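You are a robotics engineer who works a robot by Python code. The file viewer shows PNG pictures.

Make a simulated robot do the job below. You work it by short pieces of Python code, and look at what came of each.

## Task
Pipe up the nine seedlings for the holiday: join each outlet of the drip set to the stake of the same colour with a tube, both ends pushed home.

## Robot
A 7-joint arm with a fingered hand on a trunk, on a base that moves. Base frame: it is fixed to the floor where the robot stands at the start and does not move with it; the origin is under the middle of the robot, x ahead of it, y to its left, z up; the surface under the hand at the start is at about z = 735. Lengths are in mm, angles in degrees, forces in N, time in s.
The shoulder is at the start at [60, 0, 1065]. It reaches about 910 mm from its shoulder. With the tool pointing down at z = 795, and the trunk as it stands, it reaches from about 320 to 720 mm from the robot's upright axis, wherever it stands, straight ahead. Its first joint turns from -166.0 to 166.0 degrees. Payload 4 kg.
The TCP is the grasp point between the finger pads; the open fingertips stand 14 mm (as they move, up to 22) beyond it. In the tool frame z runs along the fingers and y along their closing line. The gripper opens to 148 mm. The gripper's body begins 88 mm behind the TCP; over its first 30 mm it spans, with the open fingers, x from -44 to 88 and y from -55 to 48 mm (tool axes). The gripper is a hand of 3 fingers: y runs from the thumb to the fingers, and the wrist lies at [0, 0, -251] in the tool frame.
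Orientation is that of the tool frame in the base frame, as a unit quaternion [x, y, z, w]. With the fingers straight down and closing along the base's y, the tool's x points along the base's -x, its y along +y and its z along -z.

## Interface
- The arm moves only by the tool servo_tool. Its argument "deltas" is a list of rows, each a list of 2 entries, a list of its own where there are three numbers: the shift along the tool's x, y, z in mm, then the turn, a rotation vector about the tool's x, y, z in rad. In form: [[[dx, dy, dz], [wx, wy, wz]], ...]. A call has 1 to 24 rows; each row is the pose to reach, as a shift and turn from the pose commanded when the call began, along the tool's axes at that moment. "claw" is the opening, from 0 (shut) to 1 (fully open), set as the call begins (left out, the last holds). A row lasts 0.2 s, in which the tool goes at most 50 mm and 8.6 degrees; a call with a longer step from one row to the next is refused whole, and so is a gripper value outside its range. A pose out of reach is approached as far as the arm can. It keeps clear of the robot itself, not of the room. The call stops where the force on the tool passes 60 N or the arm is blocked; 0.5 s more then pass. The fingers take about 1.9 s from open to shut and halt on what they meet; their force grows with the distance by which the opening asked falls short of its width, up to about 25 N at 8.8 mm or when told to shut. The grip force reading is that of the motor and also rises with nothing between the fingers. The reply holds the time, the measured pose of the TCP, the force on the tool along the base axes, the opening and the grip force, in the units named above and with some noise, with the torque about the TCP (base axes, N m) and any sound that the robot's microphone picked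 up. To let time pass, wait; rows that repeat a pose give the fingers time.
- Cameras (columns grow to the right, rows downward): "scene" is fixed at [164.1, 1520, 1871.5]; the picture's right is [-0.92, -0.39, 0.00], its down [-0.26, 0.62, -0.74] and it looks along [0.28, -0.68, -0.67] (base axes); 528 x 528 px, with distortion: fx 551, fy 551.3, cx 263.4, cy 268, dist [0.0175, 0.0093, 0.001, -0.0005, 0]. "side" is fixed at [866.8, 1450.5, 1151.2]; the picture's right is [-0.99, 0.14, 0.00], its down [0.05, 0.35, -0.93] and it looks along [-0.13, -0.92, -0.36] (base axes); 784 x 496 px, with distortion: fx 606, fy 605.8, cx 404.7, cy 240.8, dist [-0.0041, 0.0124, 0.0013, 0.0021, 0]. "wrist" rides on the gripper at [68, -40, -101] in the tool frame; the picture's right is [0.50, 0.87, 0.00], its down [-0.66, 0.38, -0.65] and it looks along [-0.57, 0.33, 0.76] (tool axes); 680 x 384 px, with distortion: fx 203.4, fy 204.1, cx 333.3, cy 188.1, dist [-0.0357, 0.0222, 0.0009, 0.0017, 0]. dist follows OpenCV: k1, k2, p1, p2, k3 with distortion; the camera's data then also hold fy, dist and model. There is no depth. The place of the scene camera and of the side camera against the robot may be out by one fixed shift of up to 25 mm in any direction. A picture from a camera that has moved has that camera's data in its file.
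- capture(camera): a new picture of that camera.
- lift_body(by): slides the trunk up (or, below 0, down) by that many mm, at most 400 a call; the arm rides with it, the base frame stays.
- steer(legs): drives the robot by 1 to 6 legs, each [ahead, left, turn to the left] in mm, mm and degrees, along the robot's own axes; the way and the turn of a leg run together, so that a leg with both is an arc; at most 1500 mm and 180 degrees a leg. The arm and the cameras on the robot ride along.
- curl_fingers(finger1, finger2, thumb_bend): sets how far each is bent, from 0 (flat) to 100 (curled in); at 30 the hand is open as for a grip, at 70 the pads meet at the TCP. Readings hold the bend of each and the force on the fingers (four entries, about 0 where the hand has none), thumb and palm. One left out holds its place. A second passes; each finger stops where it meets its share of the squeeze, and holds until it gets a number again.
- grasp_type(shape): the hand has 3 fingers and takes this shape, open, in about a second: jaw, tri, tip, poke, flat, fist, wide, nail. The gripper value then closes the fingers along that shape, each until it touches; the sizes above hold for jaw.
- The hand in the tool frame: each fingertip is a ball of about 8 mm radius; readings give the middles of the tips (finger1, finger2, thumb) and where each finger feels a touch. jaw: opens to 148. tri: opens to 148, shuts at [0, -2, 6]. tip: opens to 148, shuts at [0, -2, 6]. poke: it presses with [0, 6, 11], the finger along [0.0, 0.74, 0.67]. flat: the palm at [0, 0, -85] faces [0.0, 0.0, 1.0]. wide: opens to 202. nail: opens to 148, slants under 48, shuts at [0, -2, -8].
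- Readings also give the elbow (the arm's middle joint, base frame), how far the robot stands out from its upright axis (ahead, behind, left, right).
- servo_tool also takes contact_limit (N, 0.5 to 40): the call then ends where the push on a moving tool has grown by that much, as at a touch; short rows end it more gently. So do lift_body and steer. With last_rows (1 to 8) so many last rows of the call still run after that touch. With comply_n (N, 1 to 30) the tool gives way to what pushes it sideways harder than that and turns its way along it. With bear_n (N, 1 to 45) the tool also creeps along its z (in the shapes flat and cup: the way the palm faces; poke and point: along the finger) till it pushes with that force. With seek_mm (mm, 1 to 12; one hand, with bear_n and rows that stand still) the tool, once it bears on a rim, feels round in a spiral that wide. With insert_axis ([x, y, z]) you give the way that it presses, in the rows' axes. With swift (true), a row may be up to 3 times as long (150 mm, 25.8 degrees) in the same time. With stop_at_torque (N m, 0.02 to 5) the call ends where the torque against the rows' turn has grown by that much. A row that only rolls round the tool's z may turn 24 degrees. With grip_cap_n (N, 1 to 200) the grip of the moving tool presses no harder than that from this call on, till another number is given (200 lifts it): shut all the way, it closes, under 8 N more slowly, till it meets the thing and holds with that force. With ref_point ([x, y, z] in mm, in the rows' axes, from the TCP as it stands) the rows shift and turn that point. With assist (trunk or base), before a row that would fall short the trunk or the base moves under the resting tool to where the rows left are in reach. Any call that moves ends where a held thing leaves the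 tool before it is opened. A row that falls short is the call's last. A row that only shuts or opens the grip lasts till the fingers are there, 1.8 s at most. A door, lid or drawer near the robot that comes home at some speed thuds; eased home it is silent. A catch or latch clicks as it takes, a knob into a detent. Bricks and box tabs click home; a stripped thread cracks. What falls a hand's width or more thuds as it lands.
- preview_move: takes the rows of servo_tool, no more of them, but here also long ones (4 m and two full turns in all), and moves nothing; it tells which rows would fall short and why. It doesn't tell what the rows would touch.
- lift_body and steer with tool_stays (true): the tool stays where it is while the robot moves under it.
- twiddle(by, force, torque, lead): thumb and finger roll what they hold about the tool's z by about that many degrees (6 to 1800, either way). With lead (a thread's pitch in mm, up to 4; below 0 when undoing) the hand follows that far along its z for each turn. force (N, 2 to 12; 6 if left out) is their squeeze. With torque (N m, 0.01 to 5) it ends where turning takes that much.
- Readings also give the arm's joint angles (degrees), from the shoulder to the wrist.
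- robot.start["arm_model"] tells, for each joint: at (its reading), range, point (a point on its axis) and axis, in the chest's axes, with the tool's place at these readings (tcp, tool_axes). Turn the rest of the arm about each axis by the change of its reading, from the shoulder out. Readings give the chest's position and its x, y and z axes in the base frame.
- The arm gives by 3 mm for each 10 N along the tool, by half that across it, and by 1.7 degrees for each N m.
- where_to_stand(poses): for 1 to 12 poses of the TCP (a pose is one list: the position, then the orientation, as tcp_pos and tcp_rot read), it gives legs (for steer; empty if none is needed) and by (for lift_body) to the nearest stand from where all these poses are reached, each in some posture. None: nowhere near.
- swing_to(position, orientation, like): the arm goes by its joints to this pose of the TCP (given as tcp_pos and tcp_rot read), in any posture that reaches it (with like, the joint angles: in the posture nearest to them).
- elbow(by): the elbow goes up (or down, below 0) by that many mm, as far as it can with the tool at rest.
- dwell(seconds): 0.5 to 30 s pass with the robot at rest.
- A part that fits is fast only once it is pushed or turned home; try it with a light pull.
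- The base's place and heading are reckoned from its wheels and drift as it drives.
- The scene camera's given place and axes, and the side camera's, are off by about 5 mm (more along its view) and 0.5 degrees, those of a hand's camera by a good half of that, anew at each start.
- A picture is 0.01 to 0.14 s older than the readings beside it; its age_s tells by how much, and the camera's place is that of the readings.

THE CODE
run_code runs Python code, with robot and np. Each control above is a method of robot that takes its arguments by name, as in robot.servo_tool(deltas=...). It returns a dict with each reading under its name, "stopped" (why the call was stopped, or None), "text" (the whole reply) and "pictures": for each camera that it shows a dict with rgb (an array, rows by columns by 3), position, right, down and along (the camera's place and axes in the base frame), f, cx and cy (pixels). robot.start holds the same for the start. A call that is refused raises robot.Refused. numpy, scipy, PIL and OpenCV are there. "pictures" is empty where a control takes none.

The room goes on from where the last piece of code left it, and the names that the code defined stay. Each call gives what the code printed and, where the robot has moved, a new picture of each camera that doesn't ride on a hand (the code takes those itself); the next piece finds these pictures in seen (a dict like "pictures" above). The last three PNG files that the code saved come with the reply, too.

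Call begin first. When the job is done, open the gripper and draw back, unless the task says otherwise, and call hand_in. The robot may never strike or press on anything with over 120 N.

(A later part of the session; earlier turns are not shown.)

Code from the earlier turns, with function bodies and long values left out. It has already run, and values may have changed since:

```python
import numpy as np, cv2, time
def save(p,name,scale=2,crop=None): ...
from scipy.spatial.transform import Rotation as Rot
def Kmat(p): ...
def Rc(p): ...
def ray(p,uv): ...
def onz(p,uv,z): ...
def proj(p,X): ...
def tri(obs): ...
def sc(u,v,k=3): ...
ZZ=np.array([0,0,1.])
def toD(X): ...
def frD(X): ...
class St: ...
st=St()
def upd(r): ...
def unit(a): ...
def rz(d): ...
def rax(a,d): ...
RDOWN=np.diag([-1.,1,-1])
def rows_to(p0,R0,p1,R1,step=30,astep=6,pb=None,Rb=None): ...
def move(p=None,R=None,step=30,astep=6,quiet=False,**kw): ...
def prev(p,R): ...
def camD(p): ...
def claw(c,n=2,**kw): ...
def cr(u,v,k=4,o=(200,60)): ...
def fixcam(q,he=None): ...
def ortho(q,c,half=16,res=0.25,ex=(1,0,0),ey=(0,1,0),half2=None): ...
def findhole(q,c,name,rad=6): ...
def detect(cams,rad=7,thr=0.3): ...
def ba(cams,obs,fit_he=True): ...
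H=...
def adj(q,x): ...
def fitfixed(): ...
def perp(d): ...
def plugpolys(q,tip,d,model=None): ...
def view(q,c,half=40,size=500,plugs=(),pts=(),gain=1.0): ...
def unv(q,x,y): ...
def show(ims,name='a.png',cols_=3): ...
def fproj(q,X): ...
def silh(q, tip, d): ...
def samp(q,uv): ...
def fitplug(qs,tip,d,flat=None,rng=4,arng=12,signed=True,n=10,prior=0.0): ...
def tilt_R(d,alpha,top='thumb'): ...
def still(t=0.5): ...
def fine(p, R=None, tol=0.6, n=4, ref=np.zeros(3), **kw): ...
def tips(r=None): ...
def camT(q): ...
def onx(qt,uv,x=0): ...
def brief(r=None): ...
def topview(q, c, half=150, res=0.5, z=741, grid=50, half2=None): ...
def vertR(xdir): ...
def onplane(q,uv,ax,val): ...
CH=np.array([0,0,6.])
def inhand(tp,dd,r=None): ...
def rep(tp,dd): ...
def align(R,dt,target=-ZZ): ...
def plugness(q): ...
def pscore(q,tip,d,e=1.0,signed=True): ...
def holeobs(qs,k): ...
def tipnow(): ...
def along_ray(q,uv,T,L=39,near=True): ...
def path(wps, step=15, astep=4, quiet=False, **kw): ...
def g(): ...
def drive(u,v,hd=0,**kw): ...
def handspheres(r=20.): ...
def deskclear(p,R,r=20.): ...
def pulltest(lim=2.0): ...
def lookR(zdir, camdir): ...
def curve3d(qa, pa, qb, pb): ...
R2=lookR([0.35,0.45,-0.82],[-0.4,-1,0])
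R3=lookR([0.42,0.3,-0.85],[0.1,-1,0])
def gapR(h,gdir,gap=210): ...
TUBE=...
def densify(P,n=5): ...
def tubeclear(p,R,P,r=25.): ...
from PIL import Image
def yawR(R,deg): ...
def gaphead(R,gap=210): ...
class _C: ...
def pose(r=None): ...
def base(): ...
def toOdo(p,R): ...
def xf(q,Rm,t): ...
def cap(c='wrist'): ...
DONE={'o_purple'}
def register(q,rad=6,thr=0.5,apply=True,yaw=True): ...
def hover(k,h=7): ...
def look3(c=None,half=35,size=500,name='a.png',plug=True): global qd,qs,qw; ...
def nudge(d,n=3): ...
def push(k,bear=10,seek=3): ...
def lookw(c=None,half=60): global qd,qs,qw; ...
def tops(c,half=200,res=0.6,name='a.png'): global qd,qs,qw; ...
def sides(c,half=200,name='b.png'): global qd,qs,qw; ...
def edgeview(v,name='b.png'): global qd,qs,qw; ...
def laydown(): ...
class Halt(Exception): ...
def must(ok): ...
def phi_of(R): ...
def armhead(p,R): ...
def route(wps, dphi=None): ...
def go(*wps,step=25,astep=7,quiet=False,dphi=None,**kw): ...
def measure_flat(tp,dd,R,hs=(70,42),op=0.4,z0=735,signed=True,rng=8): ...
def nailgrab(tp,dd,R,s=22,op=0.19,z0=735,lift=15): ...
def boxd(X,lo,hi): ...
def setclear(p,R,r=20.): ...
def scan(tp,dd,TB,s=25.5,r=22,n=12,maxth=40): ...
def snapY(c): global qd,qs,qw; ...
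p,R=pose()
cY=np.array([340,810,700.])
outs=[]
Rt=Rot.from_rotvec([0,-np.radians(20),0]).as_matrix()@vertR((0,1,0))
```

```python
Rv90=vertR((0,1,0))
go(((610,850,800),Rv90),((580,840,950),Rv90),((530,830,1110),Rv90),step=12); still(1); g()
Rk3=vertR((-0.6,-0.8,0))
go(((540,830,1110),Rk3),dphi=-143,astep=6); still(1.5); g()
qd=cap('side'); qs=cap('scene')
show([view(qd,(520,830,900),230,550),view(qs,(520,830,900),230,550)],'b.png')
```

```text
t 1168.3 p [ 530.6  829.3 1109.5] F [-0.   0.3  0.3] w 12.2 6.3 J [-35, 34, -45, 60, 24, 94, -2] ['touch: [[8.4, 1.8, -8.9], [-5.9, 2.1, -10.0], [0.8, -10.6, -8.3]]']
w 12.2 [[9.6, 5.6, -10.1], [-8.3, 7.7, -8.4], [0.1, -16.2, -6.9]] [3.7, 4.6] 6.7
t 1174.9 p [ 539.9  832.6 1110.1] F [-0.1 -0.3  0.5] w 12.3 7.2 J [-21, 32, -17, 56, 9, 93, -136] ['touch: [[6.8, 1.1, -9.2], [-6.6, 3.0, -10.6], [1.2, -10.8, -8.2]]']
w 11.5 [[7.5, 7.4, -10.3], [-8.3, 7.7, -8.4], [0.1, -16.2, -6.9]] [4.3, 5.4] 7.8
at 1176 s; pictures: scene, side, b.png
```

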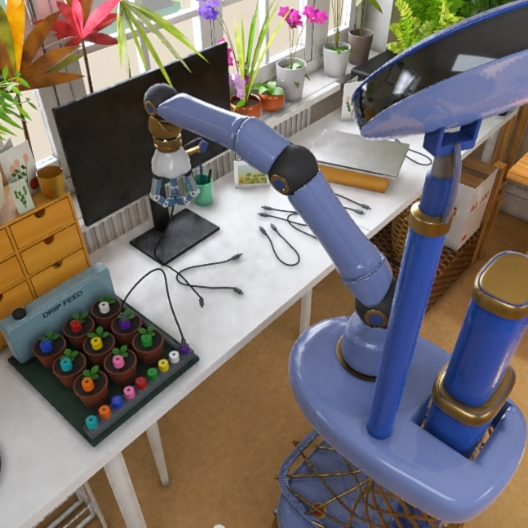

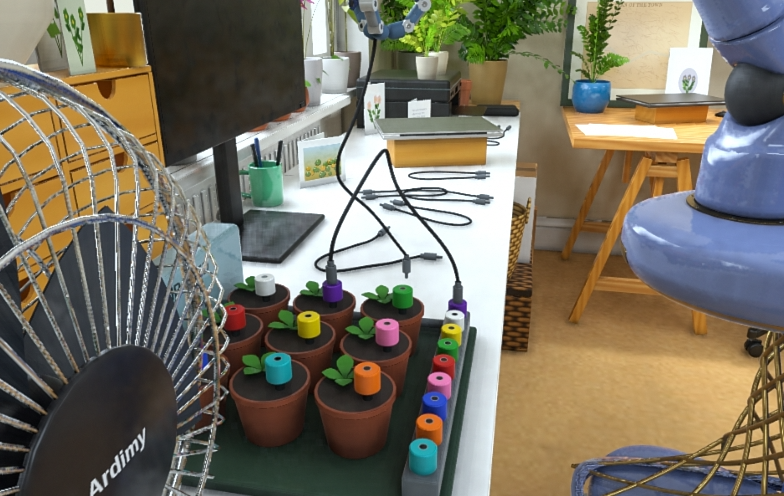

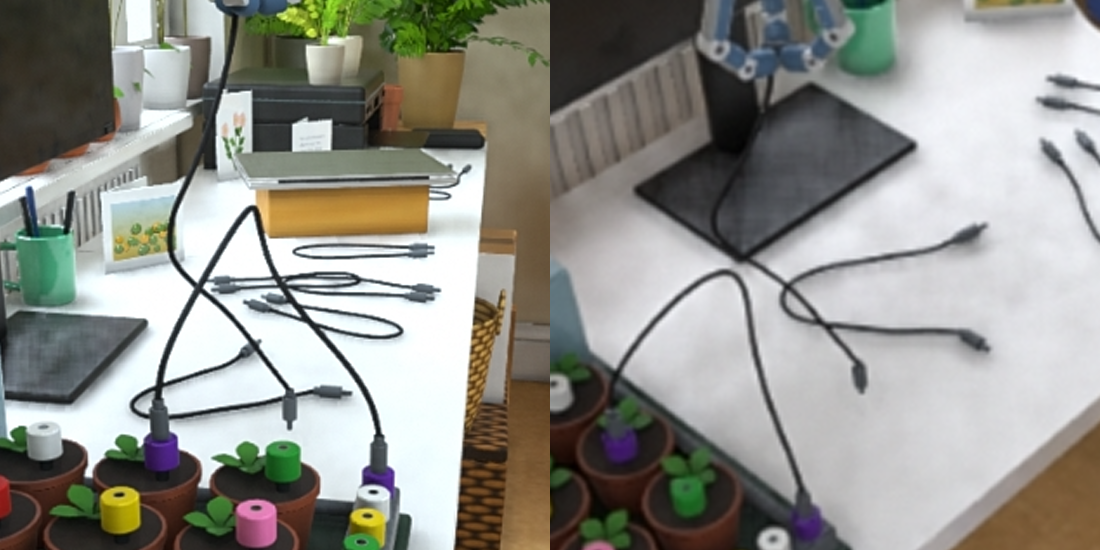

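```python
go(((600,835,1050),Rk3),((570,840,950),Rk3),((480,835,830),Rk3),((400,830,760),Rk3),step=12); g(); still(0.5)
tops((480,820),180,0.58,'b.png')
```

```text
t 1185.0 p [401.3 830.5 761.1] F [-0.6 -0.  -0.3] w 11.4 6.3 J [-26, 37, -12, 120, 17, 25, -141] ['touch: [[6.8, 1.5, -9.1], [-6.2, 1.2, -9.9], [1.1, -10.8, -8.9]]']
w 11.4 [[7.6, 6.3, -9.6], [-8.8, 7.0, -8.7], [0.1, -16.2, -6.9]] [4.7, 4.4] 8.1
at 1186 s; pictures: scene, side, b.png
```

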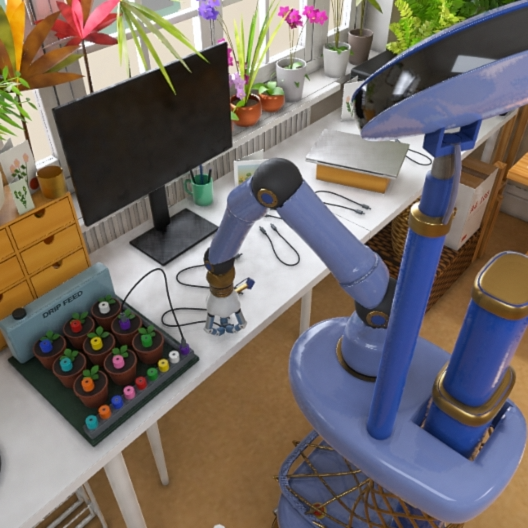

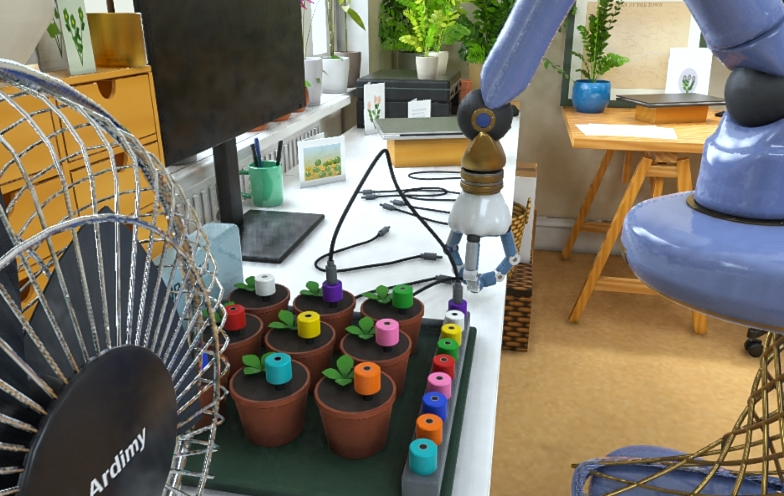

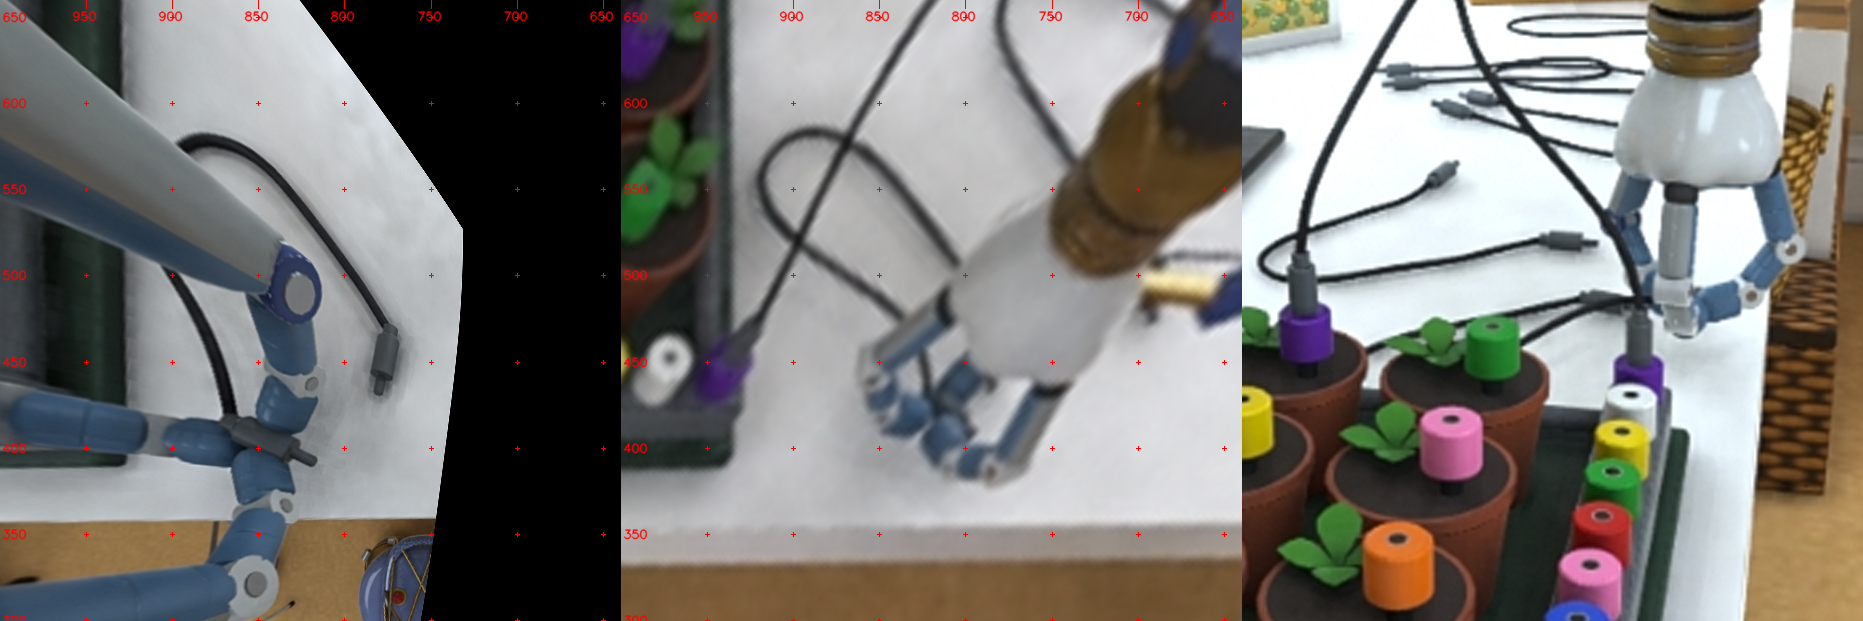

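```python
go(((350,860,747),Rk3),((311,868,744),Rk3),step=6); g(); still(0.5)
tops((440,850),150,0.5,'b.png')
```

```text
t 1189.6 p [310.1 868.5 745. ] F [0.6 1.1 0.3] w 11.4 6.2 J [-34, 34, -8, 134, 21, 13, -135] ['touch: [[6.6, 1.8, -9.0], [-5.2, 2.7, -10.0], [0.7, -11.1, -8.5]]']
w 11.4 [[8.0, 6.6, -10.2], [-8.8, 6.7, -10.3], [0.1, -16.2, -6.9]] [4.0, 5.4] 8.0
at 1190 s; pictures: scene, side, b.png
```

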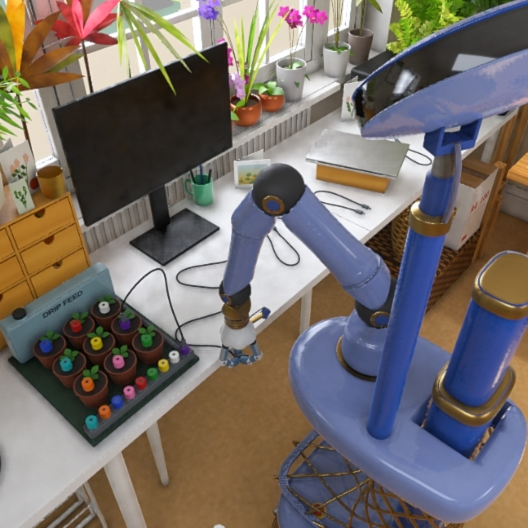

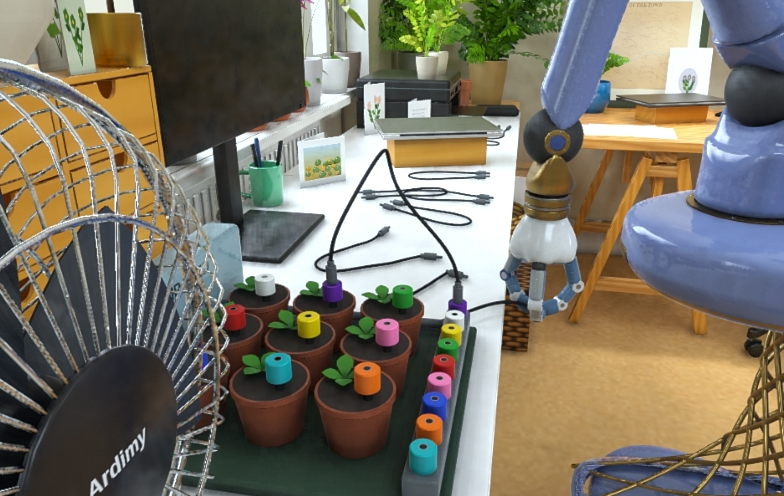

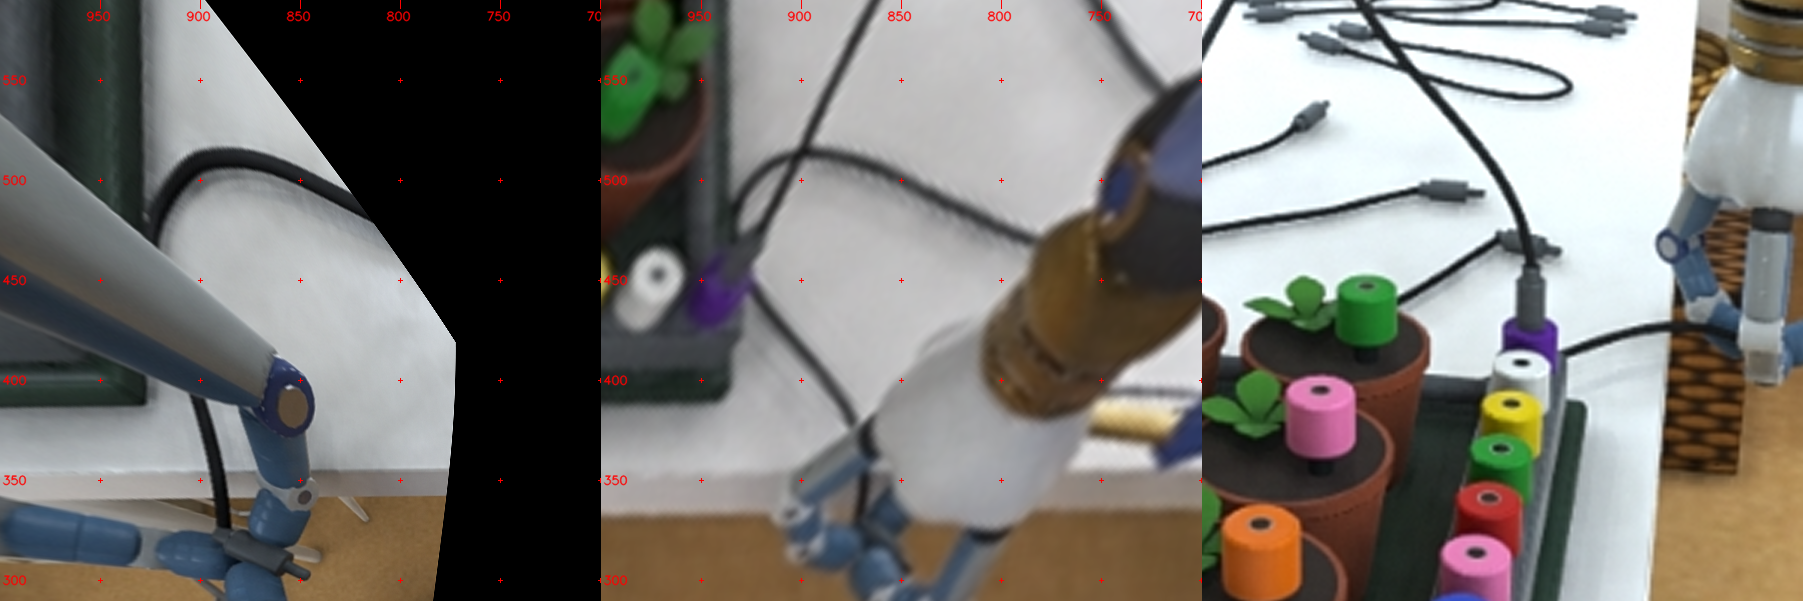

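```python
claw(0.25,n=3,grip_cap_n=200); still(1.5)
qd=cap('side'); qs=cap('scene'); qw=cap('wrist'); c=np.array([325,880,720.])
show([view(qw,c,60,500),view(qd,c,70,500),view(qs,(420,850,735),160,500)],'b.png')
```

```text
at 1194 s; pictures: scene, side, b.png
```

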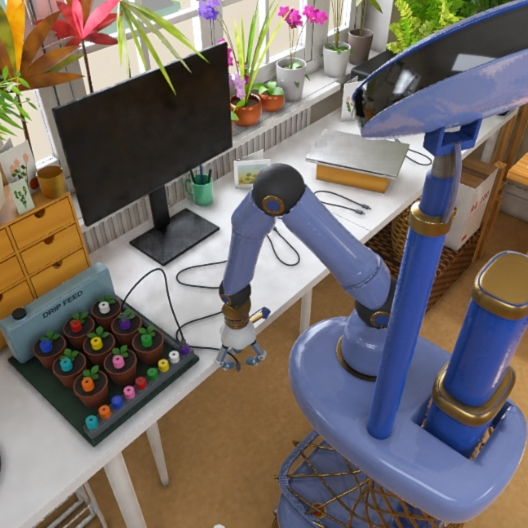

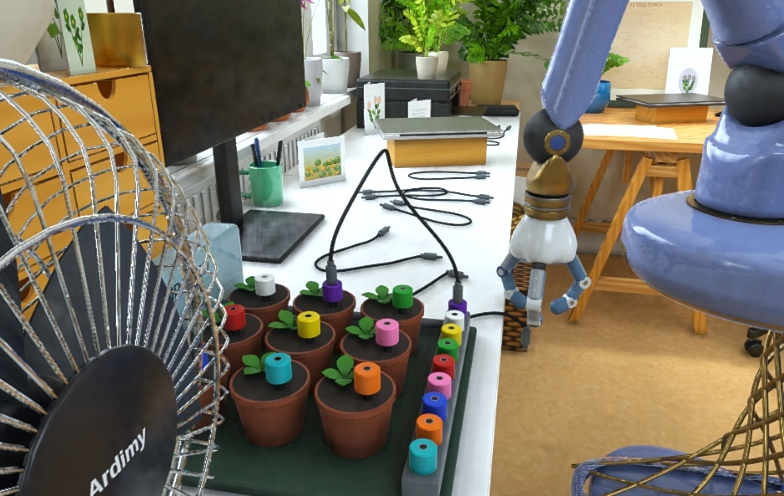

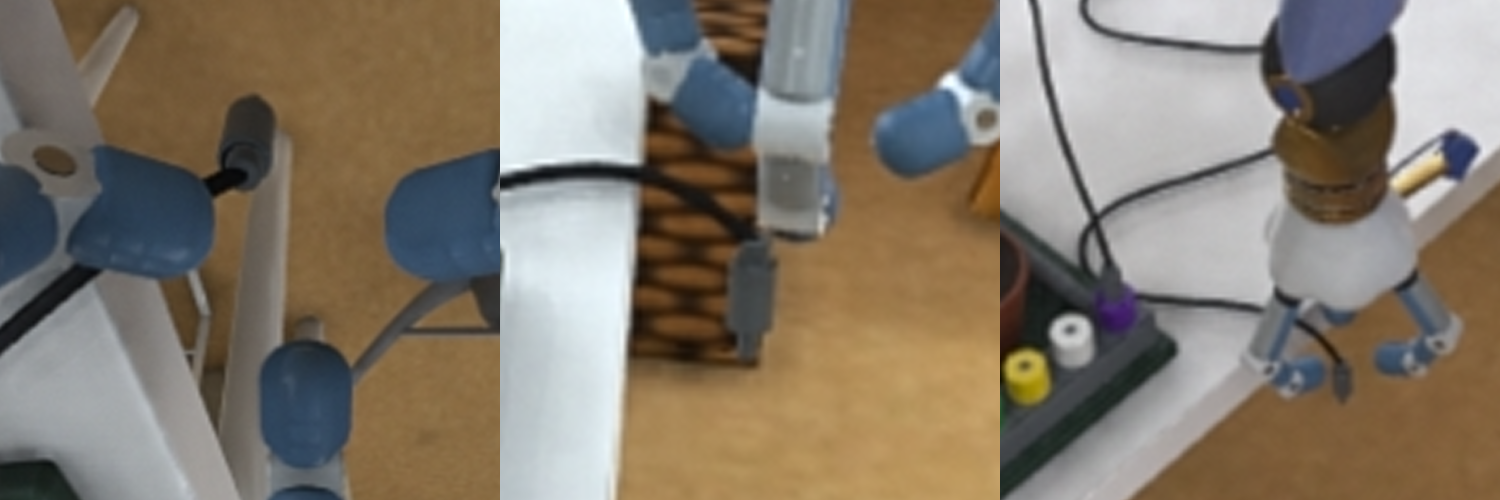

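```python
qa=qw
Xt,e1=tri([(qd,unv(qd,247,358)),(qw,unv(qw,256,100))])
Xc,e2=tri([(qd,unv(qd,257,243)),(qw,unv(qw,240,170))])
print(Xt,Xc,e1,e2)
p,R=pose(); go((p+ZZ*35,R),quiet=True); upd(robot.grasp_type(shape='jaw')); claw(0.4,n=1)
RU=RDOWN@rz(-30)
go(((Xc[0],Xc[1],775),RU)); still(1)
qw=cap('wrist'); qd=cap('side'); qs=cap('scene')
tp,dd,s_=fitplug([qw,qd],Xc-ZZ*39,-ZZ,signed=False,rng=5,arng=8); print(tp,dd.round(2).tolist(),s_)
show([view(q,tp-dd*19,50,450,plugs=[(tp,dd)]) for q in (qa,qw,qd,qs)],'a.png',cols_=4)
```

```text
[323.2 862.4 675. ] [323.7 862.3 712.9] [array([-0.1, -0. ]), array([ 0.1, -0. ])] [array([-0.5, -0.1]), array([ 1. , -0.1])]
t 1199.5 p [325.6 862.3 775.3] F [ 0.2  0.9 -0.3] w 59.5 0.0 J [-42, 30, -19, 132, 28, 21, -120] []
[324.3 870.5 679.2] [0.01, 0.3, -0.96] 2.1794289741768034
at 1200 s; pictures: scene, side, a.png
```

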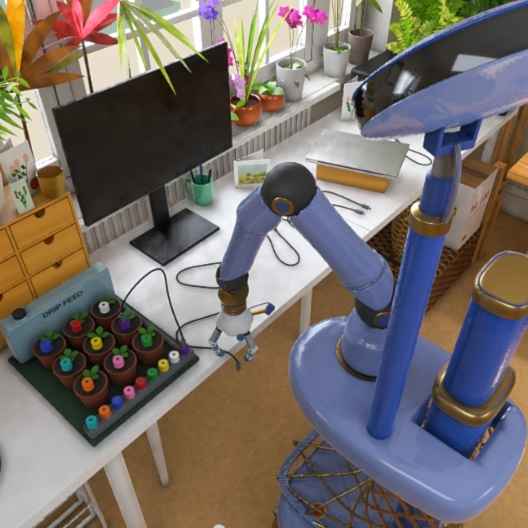

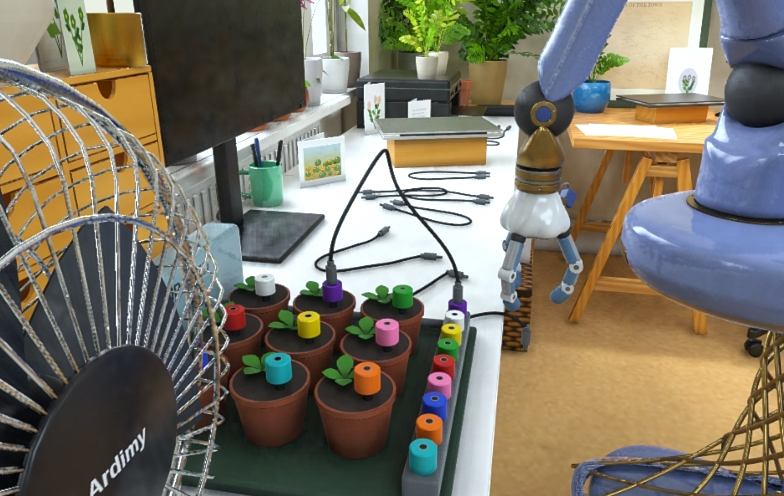

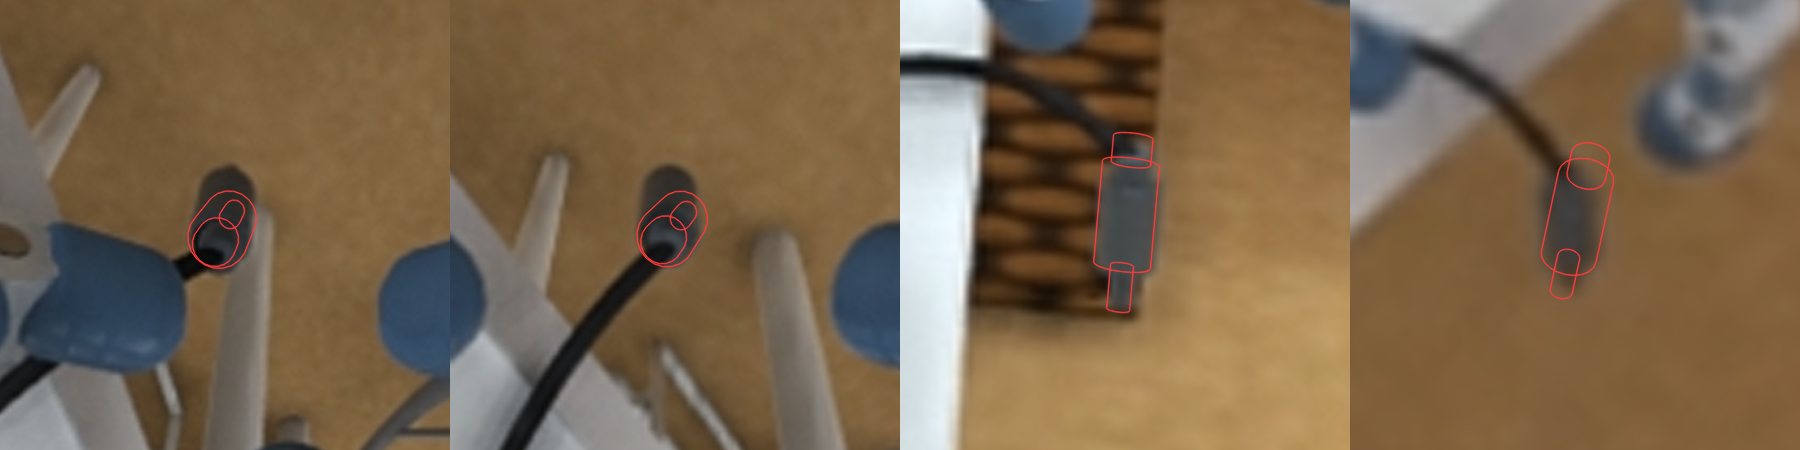

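```python
tp,dd,s_=fitplug([qa,qw,qd],Xt,-ZZ,signed=False,rng=1.5,arng=4,prior=0.1); print(tp,dd.round(2).tolist(),s_)
TB=curve3d(qd,[unv(qd,x-900,y) for x,y in [(1110,135),(1060,97),(1010,72),(950,63),(905,65)]],qw,[unv(qw,x-450,y) for x,y in [(660,255),(610,300),(560,365),(515,445),(480,520),(450,620)]]); print(TB)
show([view(q,tp-dd*19,50,450,plugs=[(tp,dd)],pts=TB) for q in (qa,qw,qd)],'a.png',cols_=4)
TB=np.r_[[tp-dd*39],TB]
c=tp-dd*24.5
for tilt in (0,6,12):
  for gh in (0,10,20,30):
    h=np.array([-np.sin(np.radians(tilt)),0,np.cos(np.radians(tilt))]); R,gd=gapR(h,(np.cos(np.radians(gh)),np.sin(np.radians(gh)),0),210); p=c-R@CH
    print(tilt,gh,'desk %.1f set %.1f tube %.1f %.1f'%(deskclear(p,R,19)[0],setclear(p,R,19),tubeclear(p,R,TB,19)[0],tubeclear(p,R,TB,14.5)[0]))
```

```text
[323.8 862.7 675.6] [0.01, 0.01, -1.0] 1.7445921750013367
[[328.9 861.7 717.7]
 [340.1 862.  726. ]
 [351.2 864.9 732.5]
 [364.1 871.5 736.7]
 [373.6 877.1 738.1]]
0 0 desk 2.1 set 32.3 tube 12.6 9.2
0 10 desk -3.5 set 37.8 tube 11.7 7.9
0 20 desk -7.3 set 45.1 tube 9.1 5.4
0 30 desk -10.5 set 53.4 tube 6.5 2.9
6 0 desk 7.0 set 36.8 tube 11.8 8.6
6 10 desk 1.5 set 42.6 tube 11.0 7.3
6 20 desk -2.4 set 50.0 tube 7.8 4.4
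6 30 desk -6.0 set 58.4 tube 4.6 1.3
12 0 desk 11.7 set 41.6 tube 11.1 7.9
12 10 desk 6.5 set 47.6 tube 10.0 6.7
12 20 desk 2.1 set 55.2 tube 6.9 3.8
12 30 desk -1.1 set 63.6 tube 3.2 0.1
at 1200 s; pictures: a.png
```

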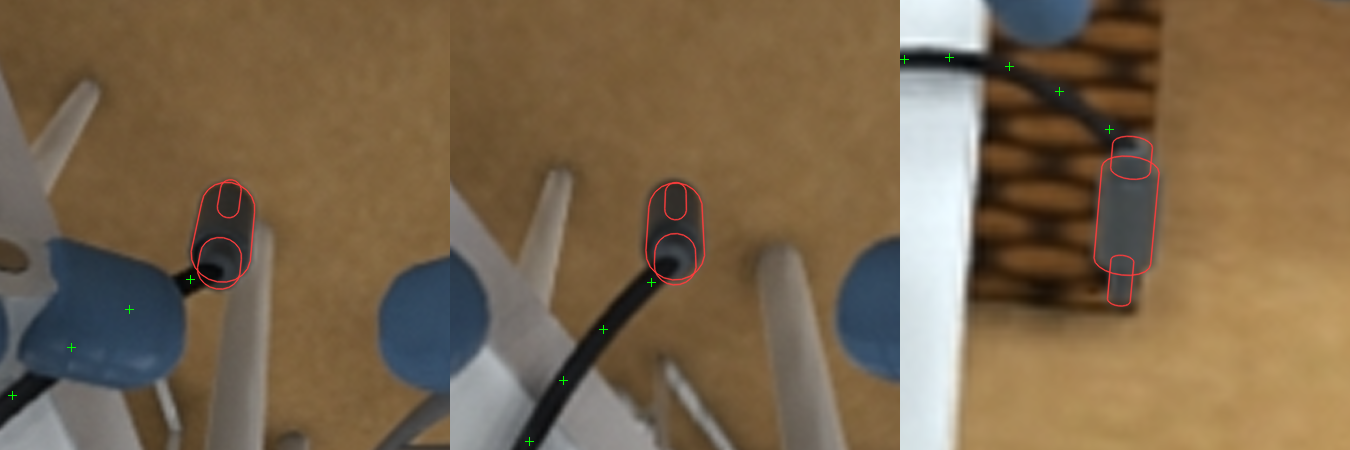

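```python
def chuck_approach(tp,dd,tilt=6,gh=0,s=24.5,op=0.16):
    c=tp-dd*s
    h=np.array([-np.sin(np.radians(tilt)),0,np.cos(np.radians(tilt))]); R,gd=gapR(h,(np.cos(np.radians(gh)),np.sin(np.radians(gh)),0),210)
    claw(op); p=c-R@CH
    go((p+ZZ*38,R),step=15,quiet=True); fine(c+ZZ*30,R,ref=CH,tol=0.8)
    must(path([(p+ZZ*3,R)],step=4,quiet=True,contact_limit=2.5))
    print('err',fine(c,R,ref=CH,tol=0.6,n=4)); return R
def chuck_close(c1=5,c2=15):
    claw(0.0,n=6,grip_cap_n=c1); g(); claw(0.0,n=4,grip_cap_n=c2); g(); print(st.r.get('touch'))
R=chuck_approach(tp,dd); still(0.5)
qw=cap('wrist'); qd=cap('side')
show([view(q,tp-dd*19,40,500,plugs=[(tp,dd)],gain=1.3) for q in (qw,qd)],'a.png'); brief()
```

```text
err [ 0.2 -0.   1.3]
t 1210.5 p [322.9 862.5 704.7] F [ 0.3  0.  -0.1] w 23.6 0.1 J [-30, 41, -4, 135, 32, -1, -123] []
at 1211 s; pictures: scene, side, a.png
```

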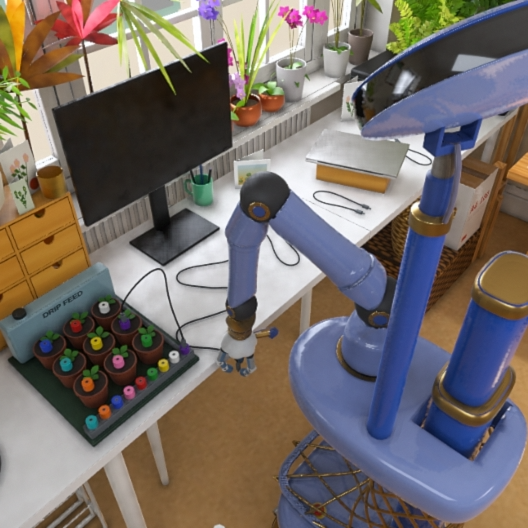

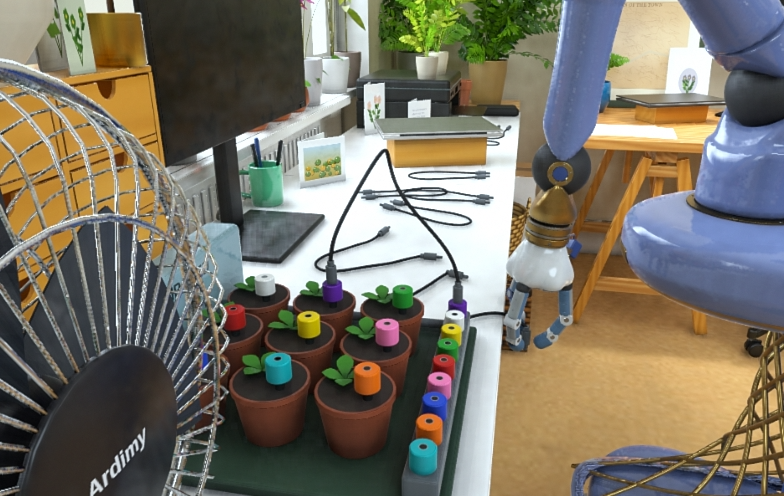

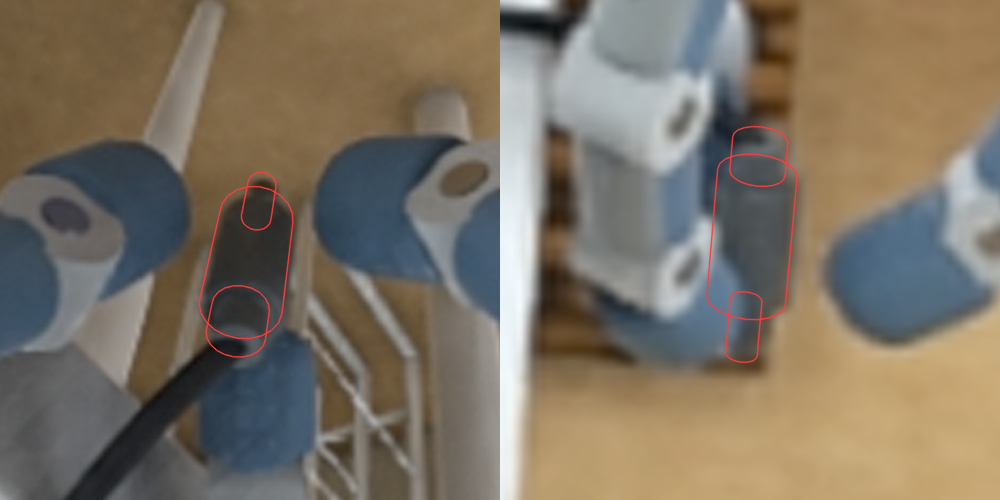

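```python
chuck_close()
p,R=pose(); go((p+np.array([-8,0,60]),RU),step=10); g(); still()
qw=cap('wrist'); qd=cap('side'); p,R=pose()
t0=p+R@np.array([0,0,30.]); 
show([view(q,t0-R[:,2]*19,40,500,plugs=[(t0,R[:,2])],gain=1.3) for q in (qw,qd)],'a.png')
```

```text
w 9.6 [[10.7, 5.9, 6.5], [-10.1, 6.3, 6.2], [-0.2, -14.0, 5.8]] [3.5, 2.7] 3.4
w 9.8 [[9.8, 5.7, 5.7], [-9.5, 5.9, 5.6], [-0.3, -12.8, 5.3]] [8.9, 7.8] 9.1
[[5.8, 3.0, 5.4], [-4.2, 3.1, 4.4], [0.2, -7.1, 4.8]]
t 1215.1 p [316.  862.  766.7] F [ 0.3 -0.2  0.5] w 10.4 10.2 J [-40, 31, -16, 134, 29, 18, -121] ['touch: [[5.7, 1.8, 6.5], [-4.9, 3.0, 4.6], [-0.2, -7.2, 5.2]]']
w 10.4 [[10.0, 4.6, 6.2], [-9.5, 5.9, 5.6], [0.6, -12.8, 4.3]] [9.8, 8.0] 10.2
at 1216 s; pictures: scene, side, a.png
```

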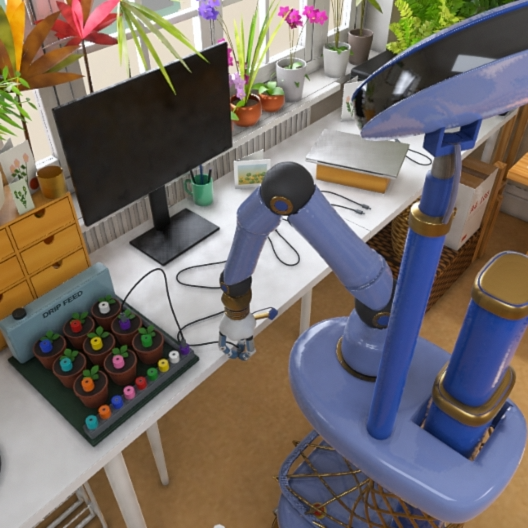

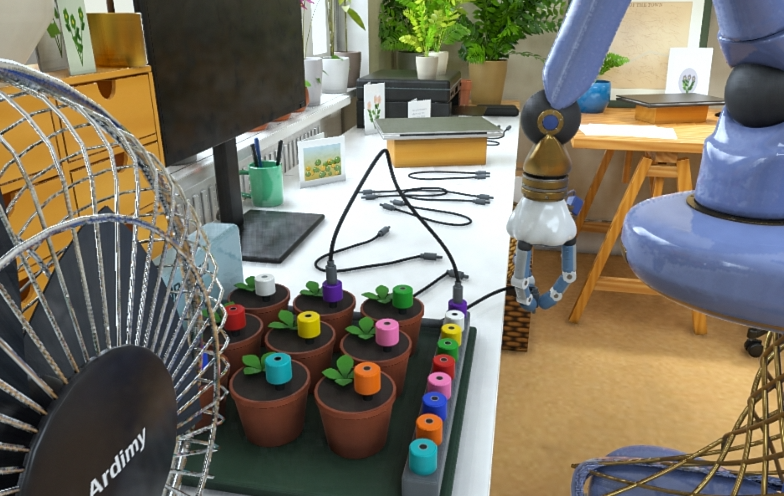

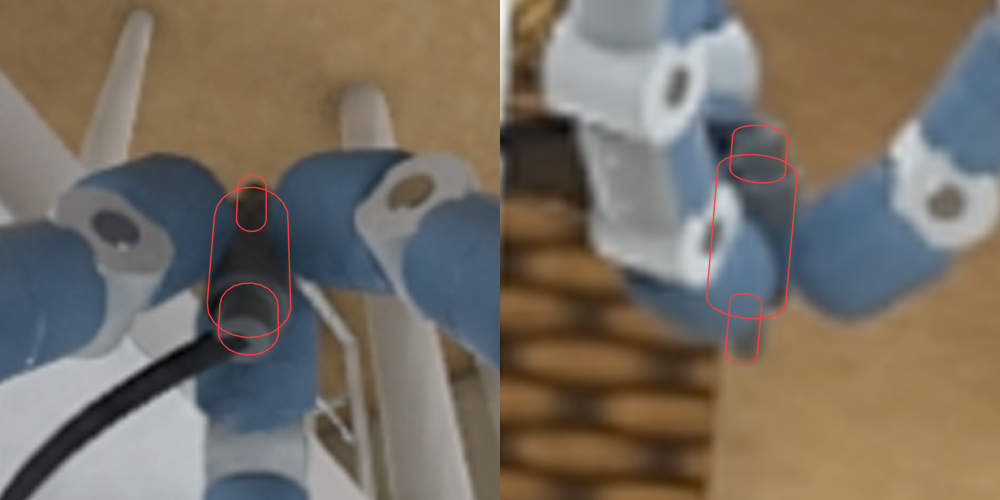

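```python
IH=(np.array([0,0,29.5]),np.array([0,0,1.]))
RO=RDOWN@rz(150)
go(((330,840,950),RU),((340,830,1160),RU),step=18); g()
must(drive(-90,820)); 
go(((300,950,1150),RO),dphi=180,astep=7); still(1); g()
go(((300,995,920),RO),step=20); still(1)
qw=register(cap('wrist')); qd=cap('side')
Image.fromarray(qw['rgb']).save('a_wrist.png')
```

```text
t 1220.6 p [ 339.6  831.8 1159.5] F [ 0.1 -0.2 -0.3] w 10.5 10.1 J [-52, -5, -30, 96, -3, 89, -98] ['touch: [[4.8, 3.6, 5.7], [-5.8, 3.8, 4.3], [-0.1, -7.0, 4.8]]']
w 10.5 [[9.9, 5.9, 5.9], [-9.5, 5.9, 5.6], [0.6, -12.8, 4.3]] [9.4, 9.5] 9.9
base [-94.6 814.2   0.8] t 1222.3 p [ 280.7  926.1 1160.3] F [ 1.  -0.6  0.1] w 10.5 10.9 J [-52, -5, -30, 96, -3, 89, -98] ['touch: [[5.3, 3.3, 5.9], [-5.0, 2.9, 4.5], [-0.2, -7.2, 4.8]]']
t 1229.1 p [ 301.7  950.  1149.8] F [-0.3  0.1 -0.6] w 9.9 10.5 J [-42, 0, -21, 92, 0, 88, 82] ['touch: [[5.4, 2.9, 6.0], [-4.5, 2.9, 4.8], [-0.4, -6.9, 4.8]]']
w 9.9 [[9.9, 5.9, 5.9], [-9.6, 4.8, 5.5], [-0.2, -12.4, 6.0]] [9.8, 9.5] 10.2
t 1233.5 p [299.7 994.5 919.5] F [ 0.7 -0.4  0.2] w 9.2 10.7 J [-48, 15, -22, 118, 7, 48, 82] ['touch: [[4.9, 3.2, 6.1], [-5.0, 2.7, 5.1], [-0.8, -7.3, 5.6]]']
reg [('o_white', [-0.2, 2.2])]
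shift [-0.2  2.3] yaw 0.00 n 1
at 1235 s; pictures: scene, side, a_wrist.png
```

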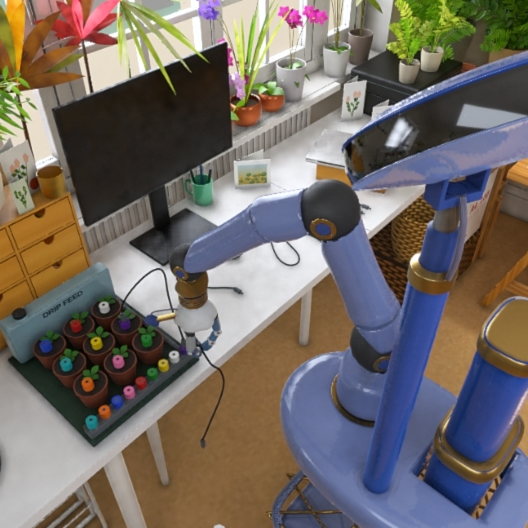

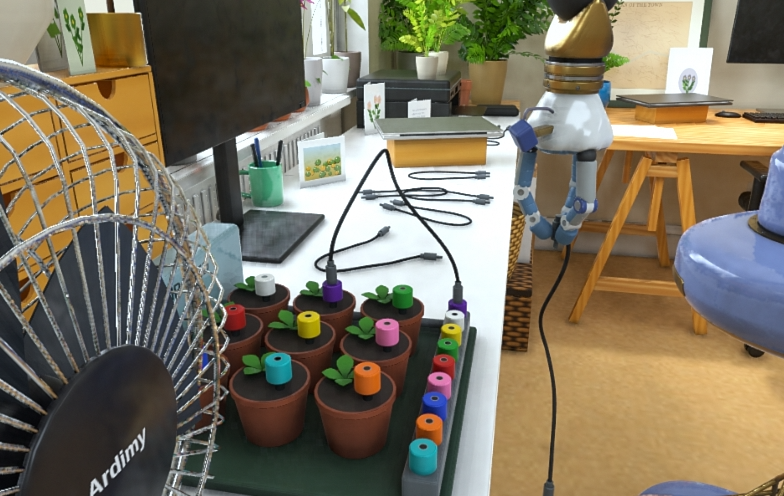

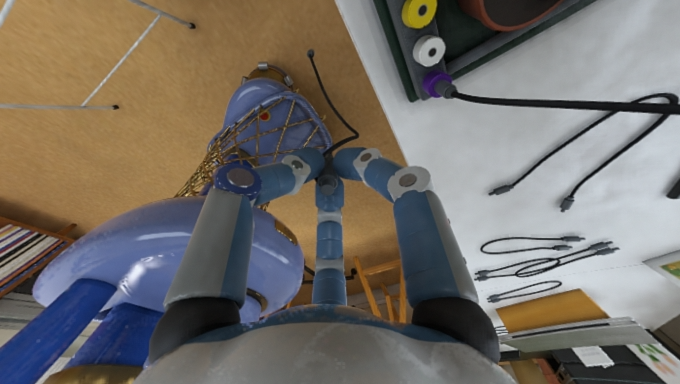

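```python
k='o_white'
go((H[k]+np.array([-10,0,60])-RO@IH[0],RO),step=15); still()
qw=register(cap('wrist')); 
go((H[k]+ZZ*25-RO@IH[0],RO),step=10,quiet=True); still(); qw=register(cap('wrist'))
hover(k); look3(); g()
```

```text
t 1237.1 p [402.6 995.3 882.7] F [ 0.2  0.8 -1. ] w 9.6 10.3 J [-36, 32, -20, 99, 14, 52, 71] ['touch: [[5.7, 3.1, 6.0], [-5.2, 2.1, 5.1], [1.4, -7.9, 5.2]]']
reg [('o_white', [-0.8, 0.2]), ('o_yellow', [-0.5, 0.2]), ('o_green', [-0.5, 0.2]), ('s_green', [-0.8, 0.0])]
shift [-0.6  0.2] yaw -0.04 n 4
reg [('o_white', [1.5, 0.0]), ('o_yellow', [1.5, 0.2]), ('o_green', [1.8, 0.2]), ('s_green', [1.2, -0.2])]
shift [1.5 0. ] yaw -0.08 n 4
hover err [ 0.  -0.2 -0.2]
w 9.6 [[8.1, 6.1, 5.6], [-9.2, 4.9, 4.7], [0.4, -12.6, 6.5]] [10.5, 10.1] 10.4
at 1245 s; pictures: scene, side, a.png
```

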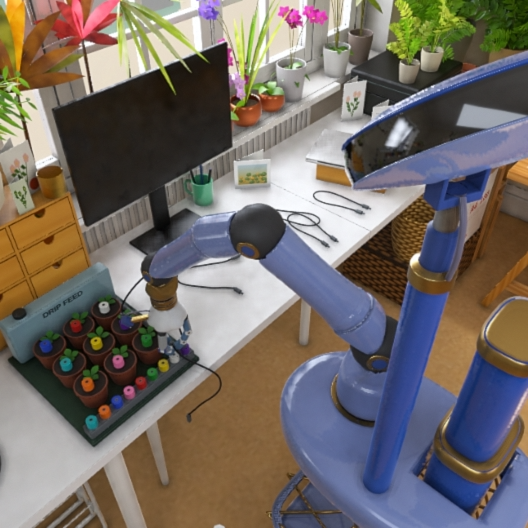

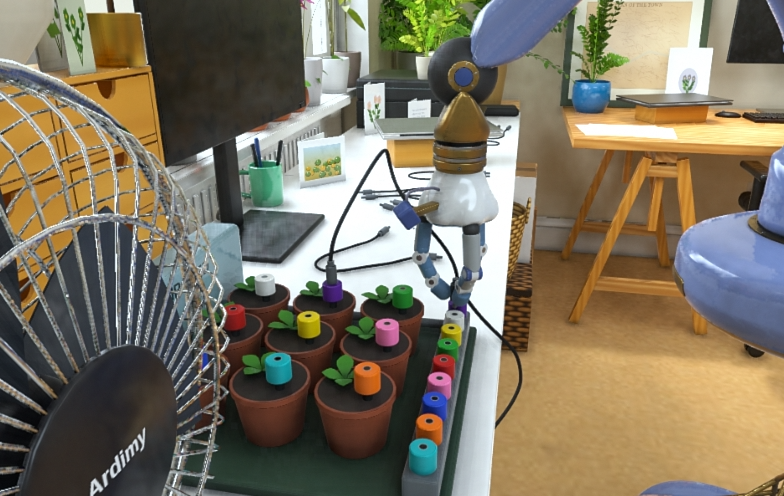

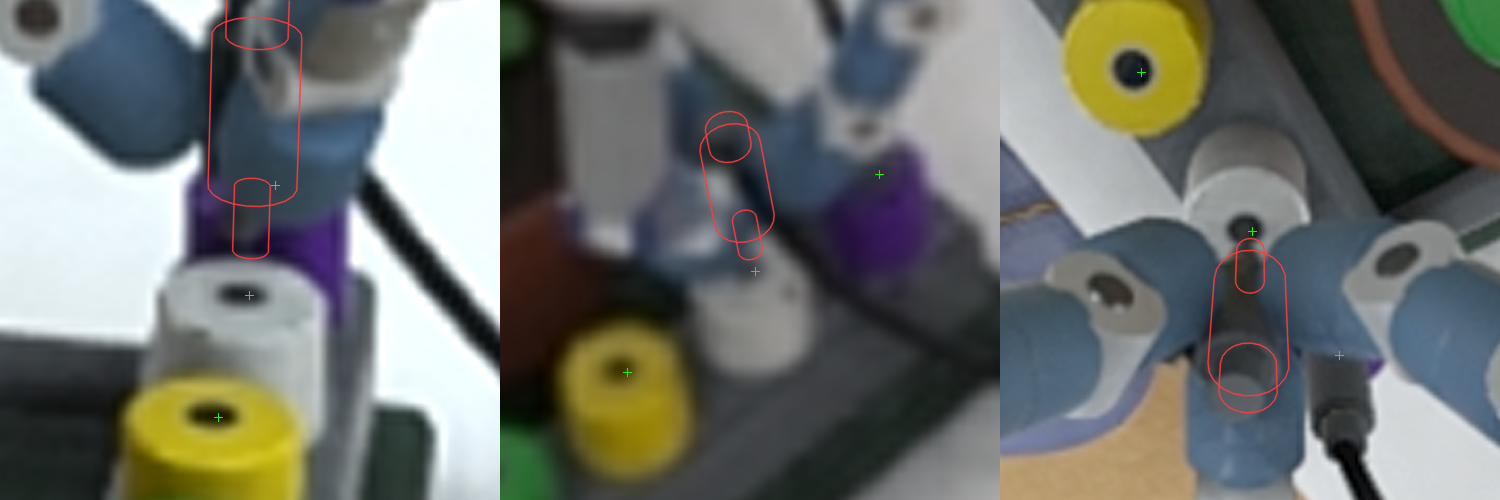

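```python
def seat(k,bear=10):
    push(k,bear=bear); heard=st.r.get('heard'); print('heard',heard)
    return heard
def letgo(k,up=45,op=0.16):
    claw(op,n=3,grip_cap_n=200); p,R=pose(); go((p+ZZ*up,R),step=8,quiet=True); DONE.add(k)
h=seat(k)
if h and 'snap' in str(h):
    if pulltest(): letgo(k)
look3(H[k]+ZZ*12,plug=False)
```

```text
touch: tip rel [-0.2  0.1 -6.5] stopped in row 17: the force on the tool changed by as much as was asked; the commanded pose now lies on the row's line, as far along as the tool got [-1.4 -0.6  0.5] None
w 9.7 [[8.2, 6.1, 5.2], [-9.2, 4.9, 4.7], [-0.4, -12.1, 5.4]] [14.2, 13.9] 14.4
seek: tip rel [ -0.5   0.1 -12.9]
t 1259.0 p [412.2 994.6 810.4] F [-0.5  0.4  5.7] w 9.1 15.2 J [-33, 40, -17, 100, 18, 42, 68] ['touch: [[4.8, 3.0, 5.6], [-4.3, 1.4, 4.7], [-0.1, -7.0, 5.9]]', 'the tool went since the first touch: [-0.3, -0.2, -5.2]', 'heard: snap', 'stopped in row 6: it sank and bears again, or is held from two sides; the commanded pose is now the measured o']
w 9.1 [[9.2, 6.0, 5.2], [-9.6, 5.1, 5.0], [-0.5, -11.8, 5.5]] [14.4, 15.0] 14.6
heard snap
pull [(810.6, 0.9), (810.8, -1.8), (810.8, -2.5)] None
Traceback (most recent call last):
  File "code155", line 9, in <module>
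    look3(H[k]+ZZ*12,plug=False)
    ~~~~~^^^^^^^^^^^^^^^^^^^^^^^
  File "code93", line 13, in look3
    show([view(qd,c,half,size,plugs=pl,pts=pts),view(qs,c,half*1.5,size,plugs=pl,pts=pts),view(qw,c,half*1.3,size,plugs=pl,pts=pts,gain=1.4)],name)
                                                                                          ~~~~^^^^^^^^^^^^^^^^^^^^^^^^^^^^^^^^^^^^^^^^^^^^^^
  File "code13", line 43, in view
    x=T(proj(q,p)); cv2.drawMarker(im,(int(round(x[0])),int(round(x[1]))),(0,255,0),cv2.MARKER_CROSS,9,1)
                    ~~~~~~~~~~~~~~^^^^^^^^^^^^^^^^^^^^^^^^^^^^^^^^^^^^^^^^^^^^^^^^^^^^^^^^^^^^^^^^^^^^^^^
cv2.error: OpenCV(4.12.0) :-1: error: (-5:Bad argument) in function 'drawMarker'
> Overload resolution failed:
>  - Can't parse 'position'. Sequence item with index 0 has a wrong type
>  - Can't parse 'position'. Sequence item with index 0 has a wrong type
at 1266 s; pictures: scene, side
```

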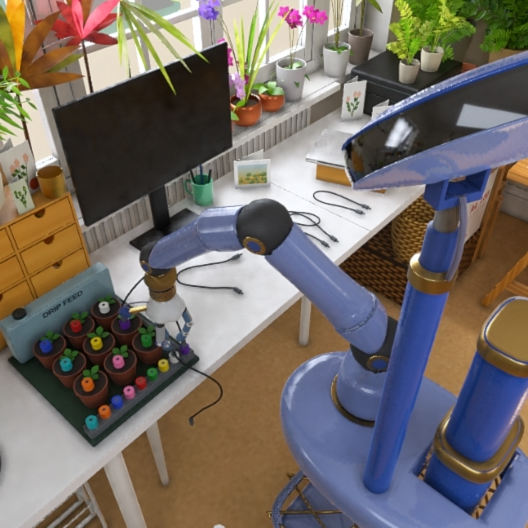

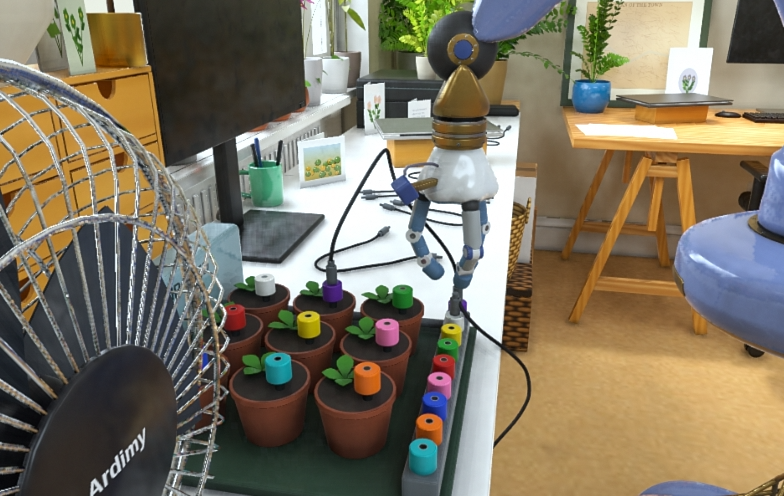

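```python
_view=view
def view(q,c,half=40,size=500,plugs=(),pts=(),gain=1.0):
    pts=[p for p in pts if np.dot(np.array(p)-q['position'],q['along'])>20 and np.all(np.abs(proj(q,p))<2000)]
    return _view(q,c,half,size,plugs,pts,gain)
print(R2.round(2).tolist(),R3.round(2).tolist(),phi_of(R2),phi_of(R3)); print(TUBE)
qs=cap('scene'); 
for u in (380,400,420): print(onplane(qs,np.array([192.,420]),(u,0,0),(1,0,0)) if 0 else '', end='')
d=ray(qs,np.array([192.,420])); 
for u in (370,385,400,415): print(qs['position']+d*(u-qs['position'][0])/d[0])
```

```text
[[-0.64, -0.68, 0.35], [-0.52, 0.72, 0.45], [-0.56, 0.11, -0.82]] [[-0.25, -0.87, 0.42], [-0.87, 0.4, 0.3], [-0.43, -0.29, -0.85]] -41.46240514534877 -69.43001657039615
[[403. 958. 503.]
 [394. 957. 530.]
 [381. 954. 560.]
 [366. 949. 585.]
 [349. 943. 610.]
 [332. 935. 630.]
 [319. 930. 650.]
 [316. 930. 670.]
 [320. 933. 688.]
 [332. 936. 706.]
 [349. 940. 727.]]
[ 370.  1006.6  561.8]
[385.  996.8 535.1]
[400.  987.  508.5]
[415.  977.2 481.8]
at 1266 s; pictures: none, as the robot has not moved
```

```python
def below_views(v0,c=None):
    c=np.array([398,v0-3,505.]) if c is None else np.array(c,float)
    p,R=pose()
    claw(0.35,n=1)
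    go(((p[0]-60,p[1]-10,max(p[2]+30,900)),R),((290,v0-100,900),RDOWN@rz(-40)),quiet=True)
    go(((272,v0-110,780),RDOWN@rz(-40)),((275,v0-110,640),R2),(c+np.array([-85,-75,35]),R2),step=20); still(1)
    q1=cap('wrist')
    go((c+np.array([-35,-95,20]),R2),step=15,quiet=True); still(0.6)
    q2=cap('wrist'); q3=cap('scene')
    show([view(q,c,60,500,gain=1.4) for q in (q1,q2,q3)],'a.png')
    return q1,q2,q3
q1,q2,q3=below_views(995,(395,990,515))
```

```text
t 1278.3 p [311.2 914.3 548.9] F [ 0.1  0.  -0.4] w 51.4 0.0 J [26, 82, 17, 121, -30, -36, -129] []
at 1281 s; pictures: scene, side, a.png
```

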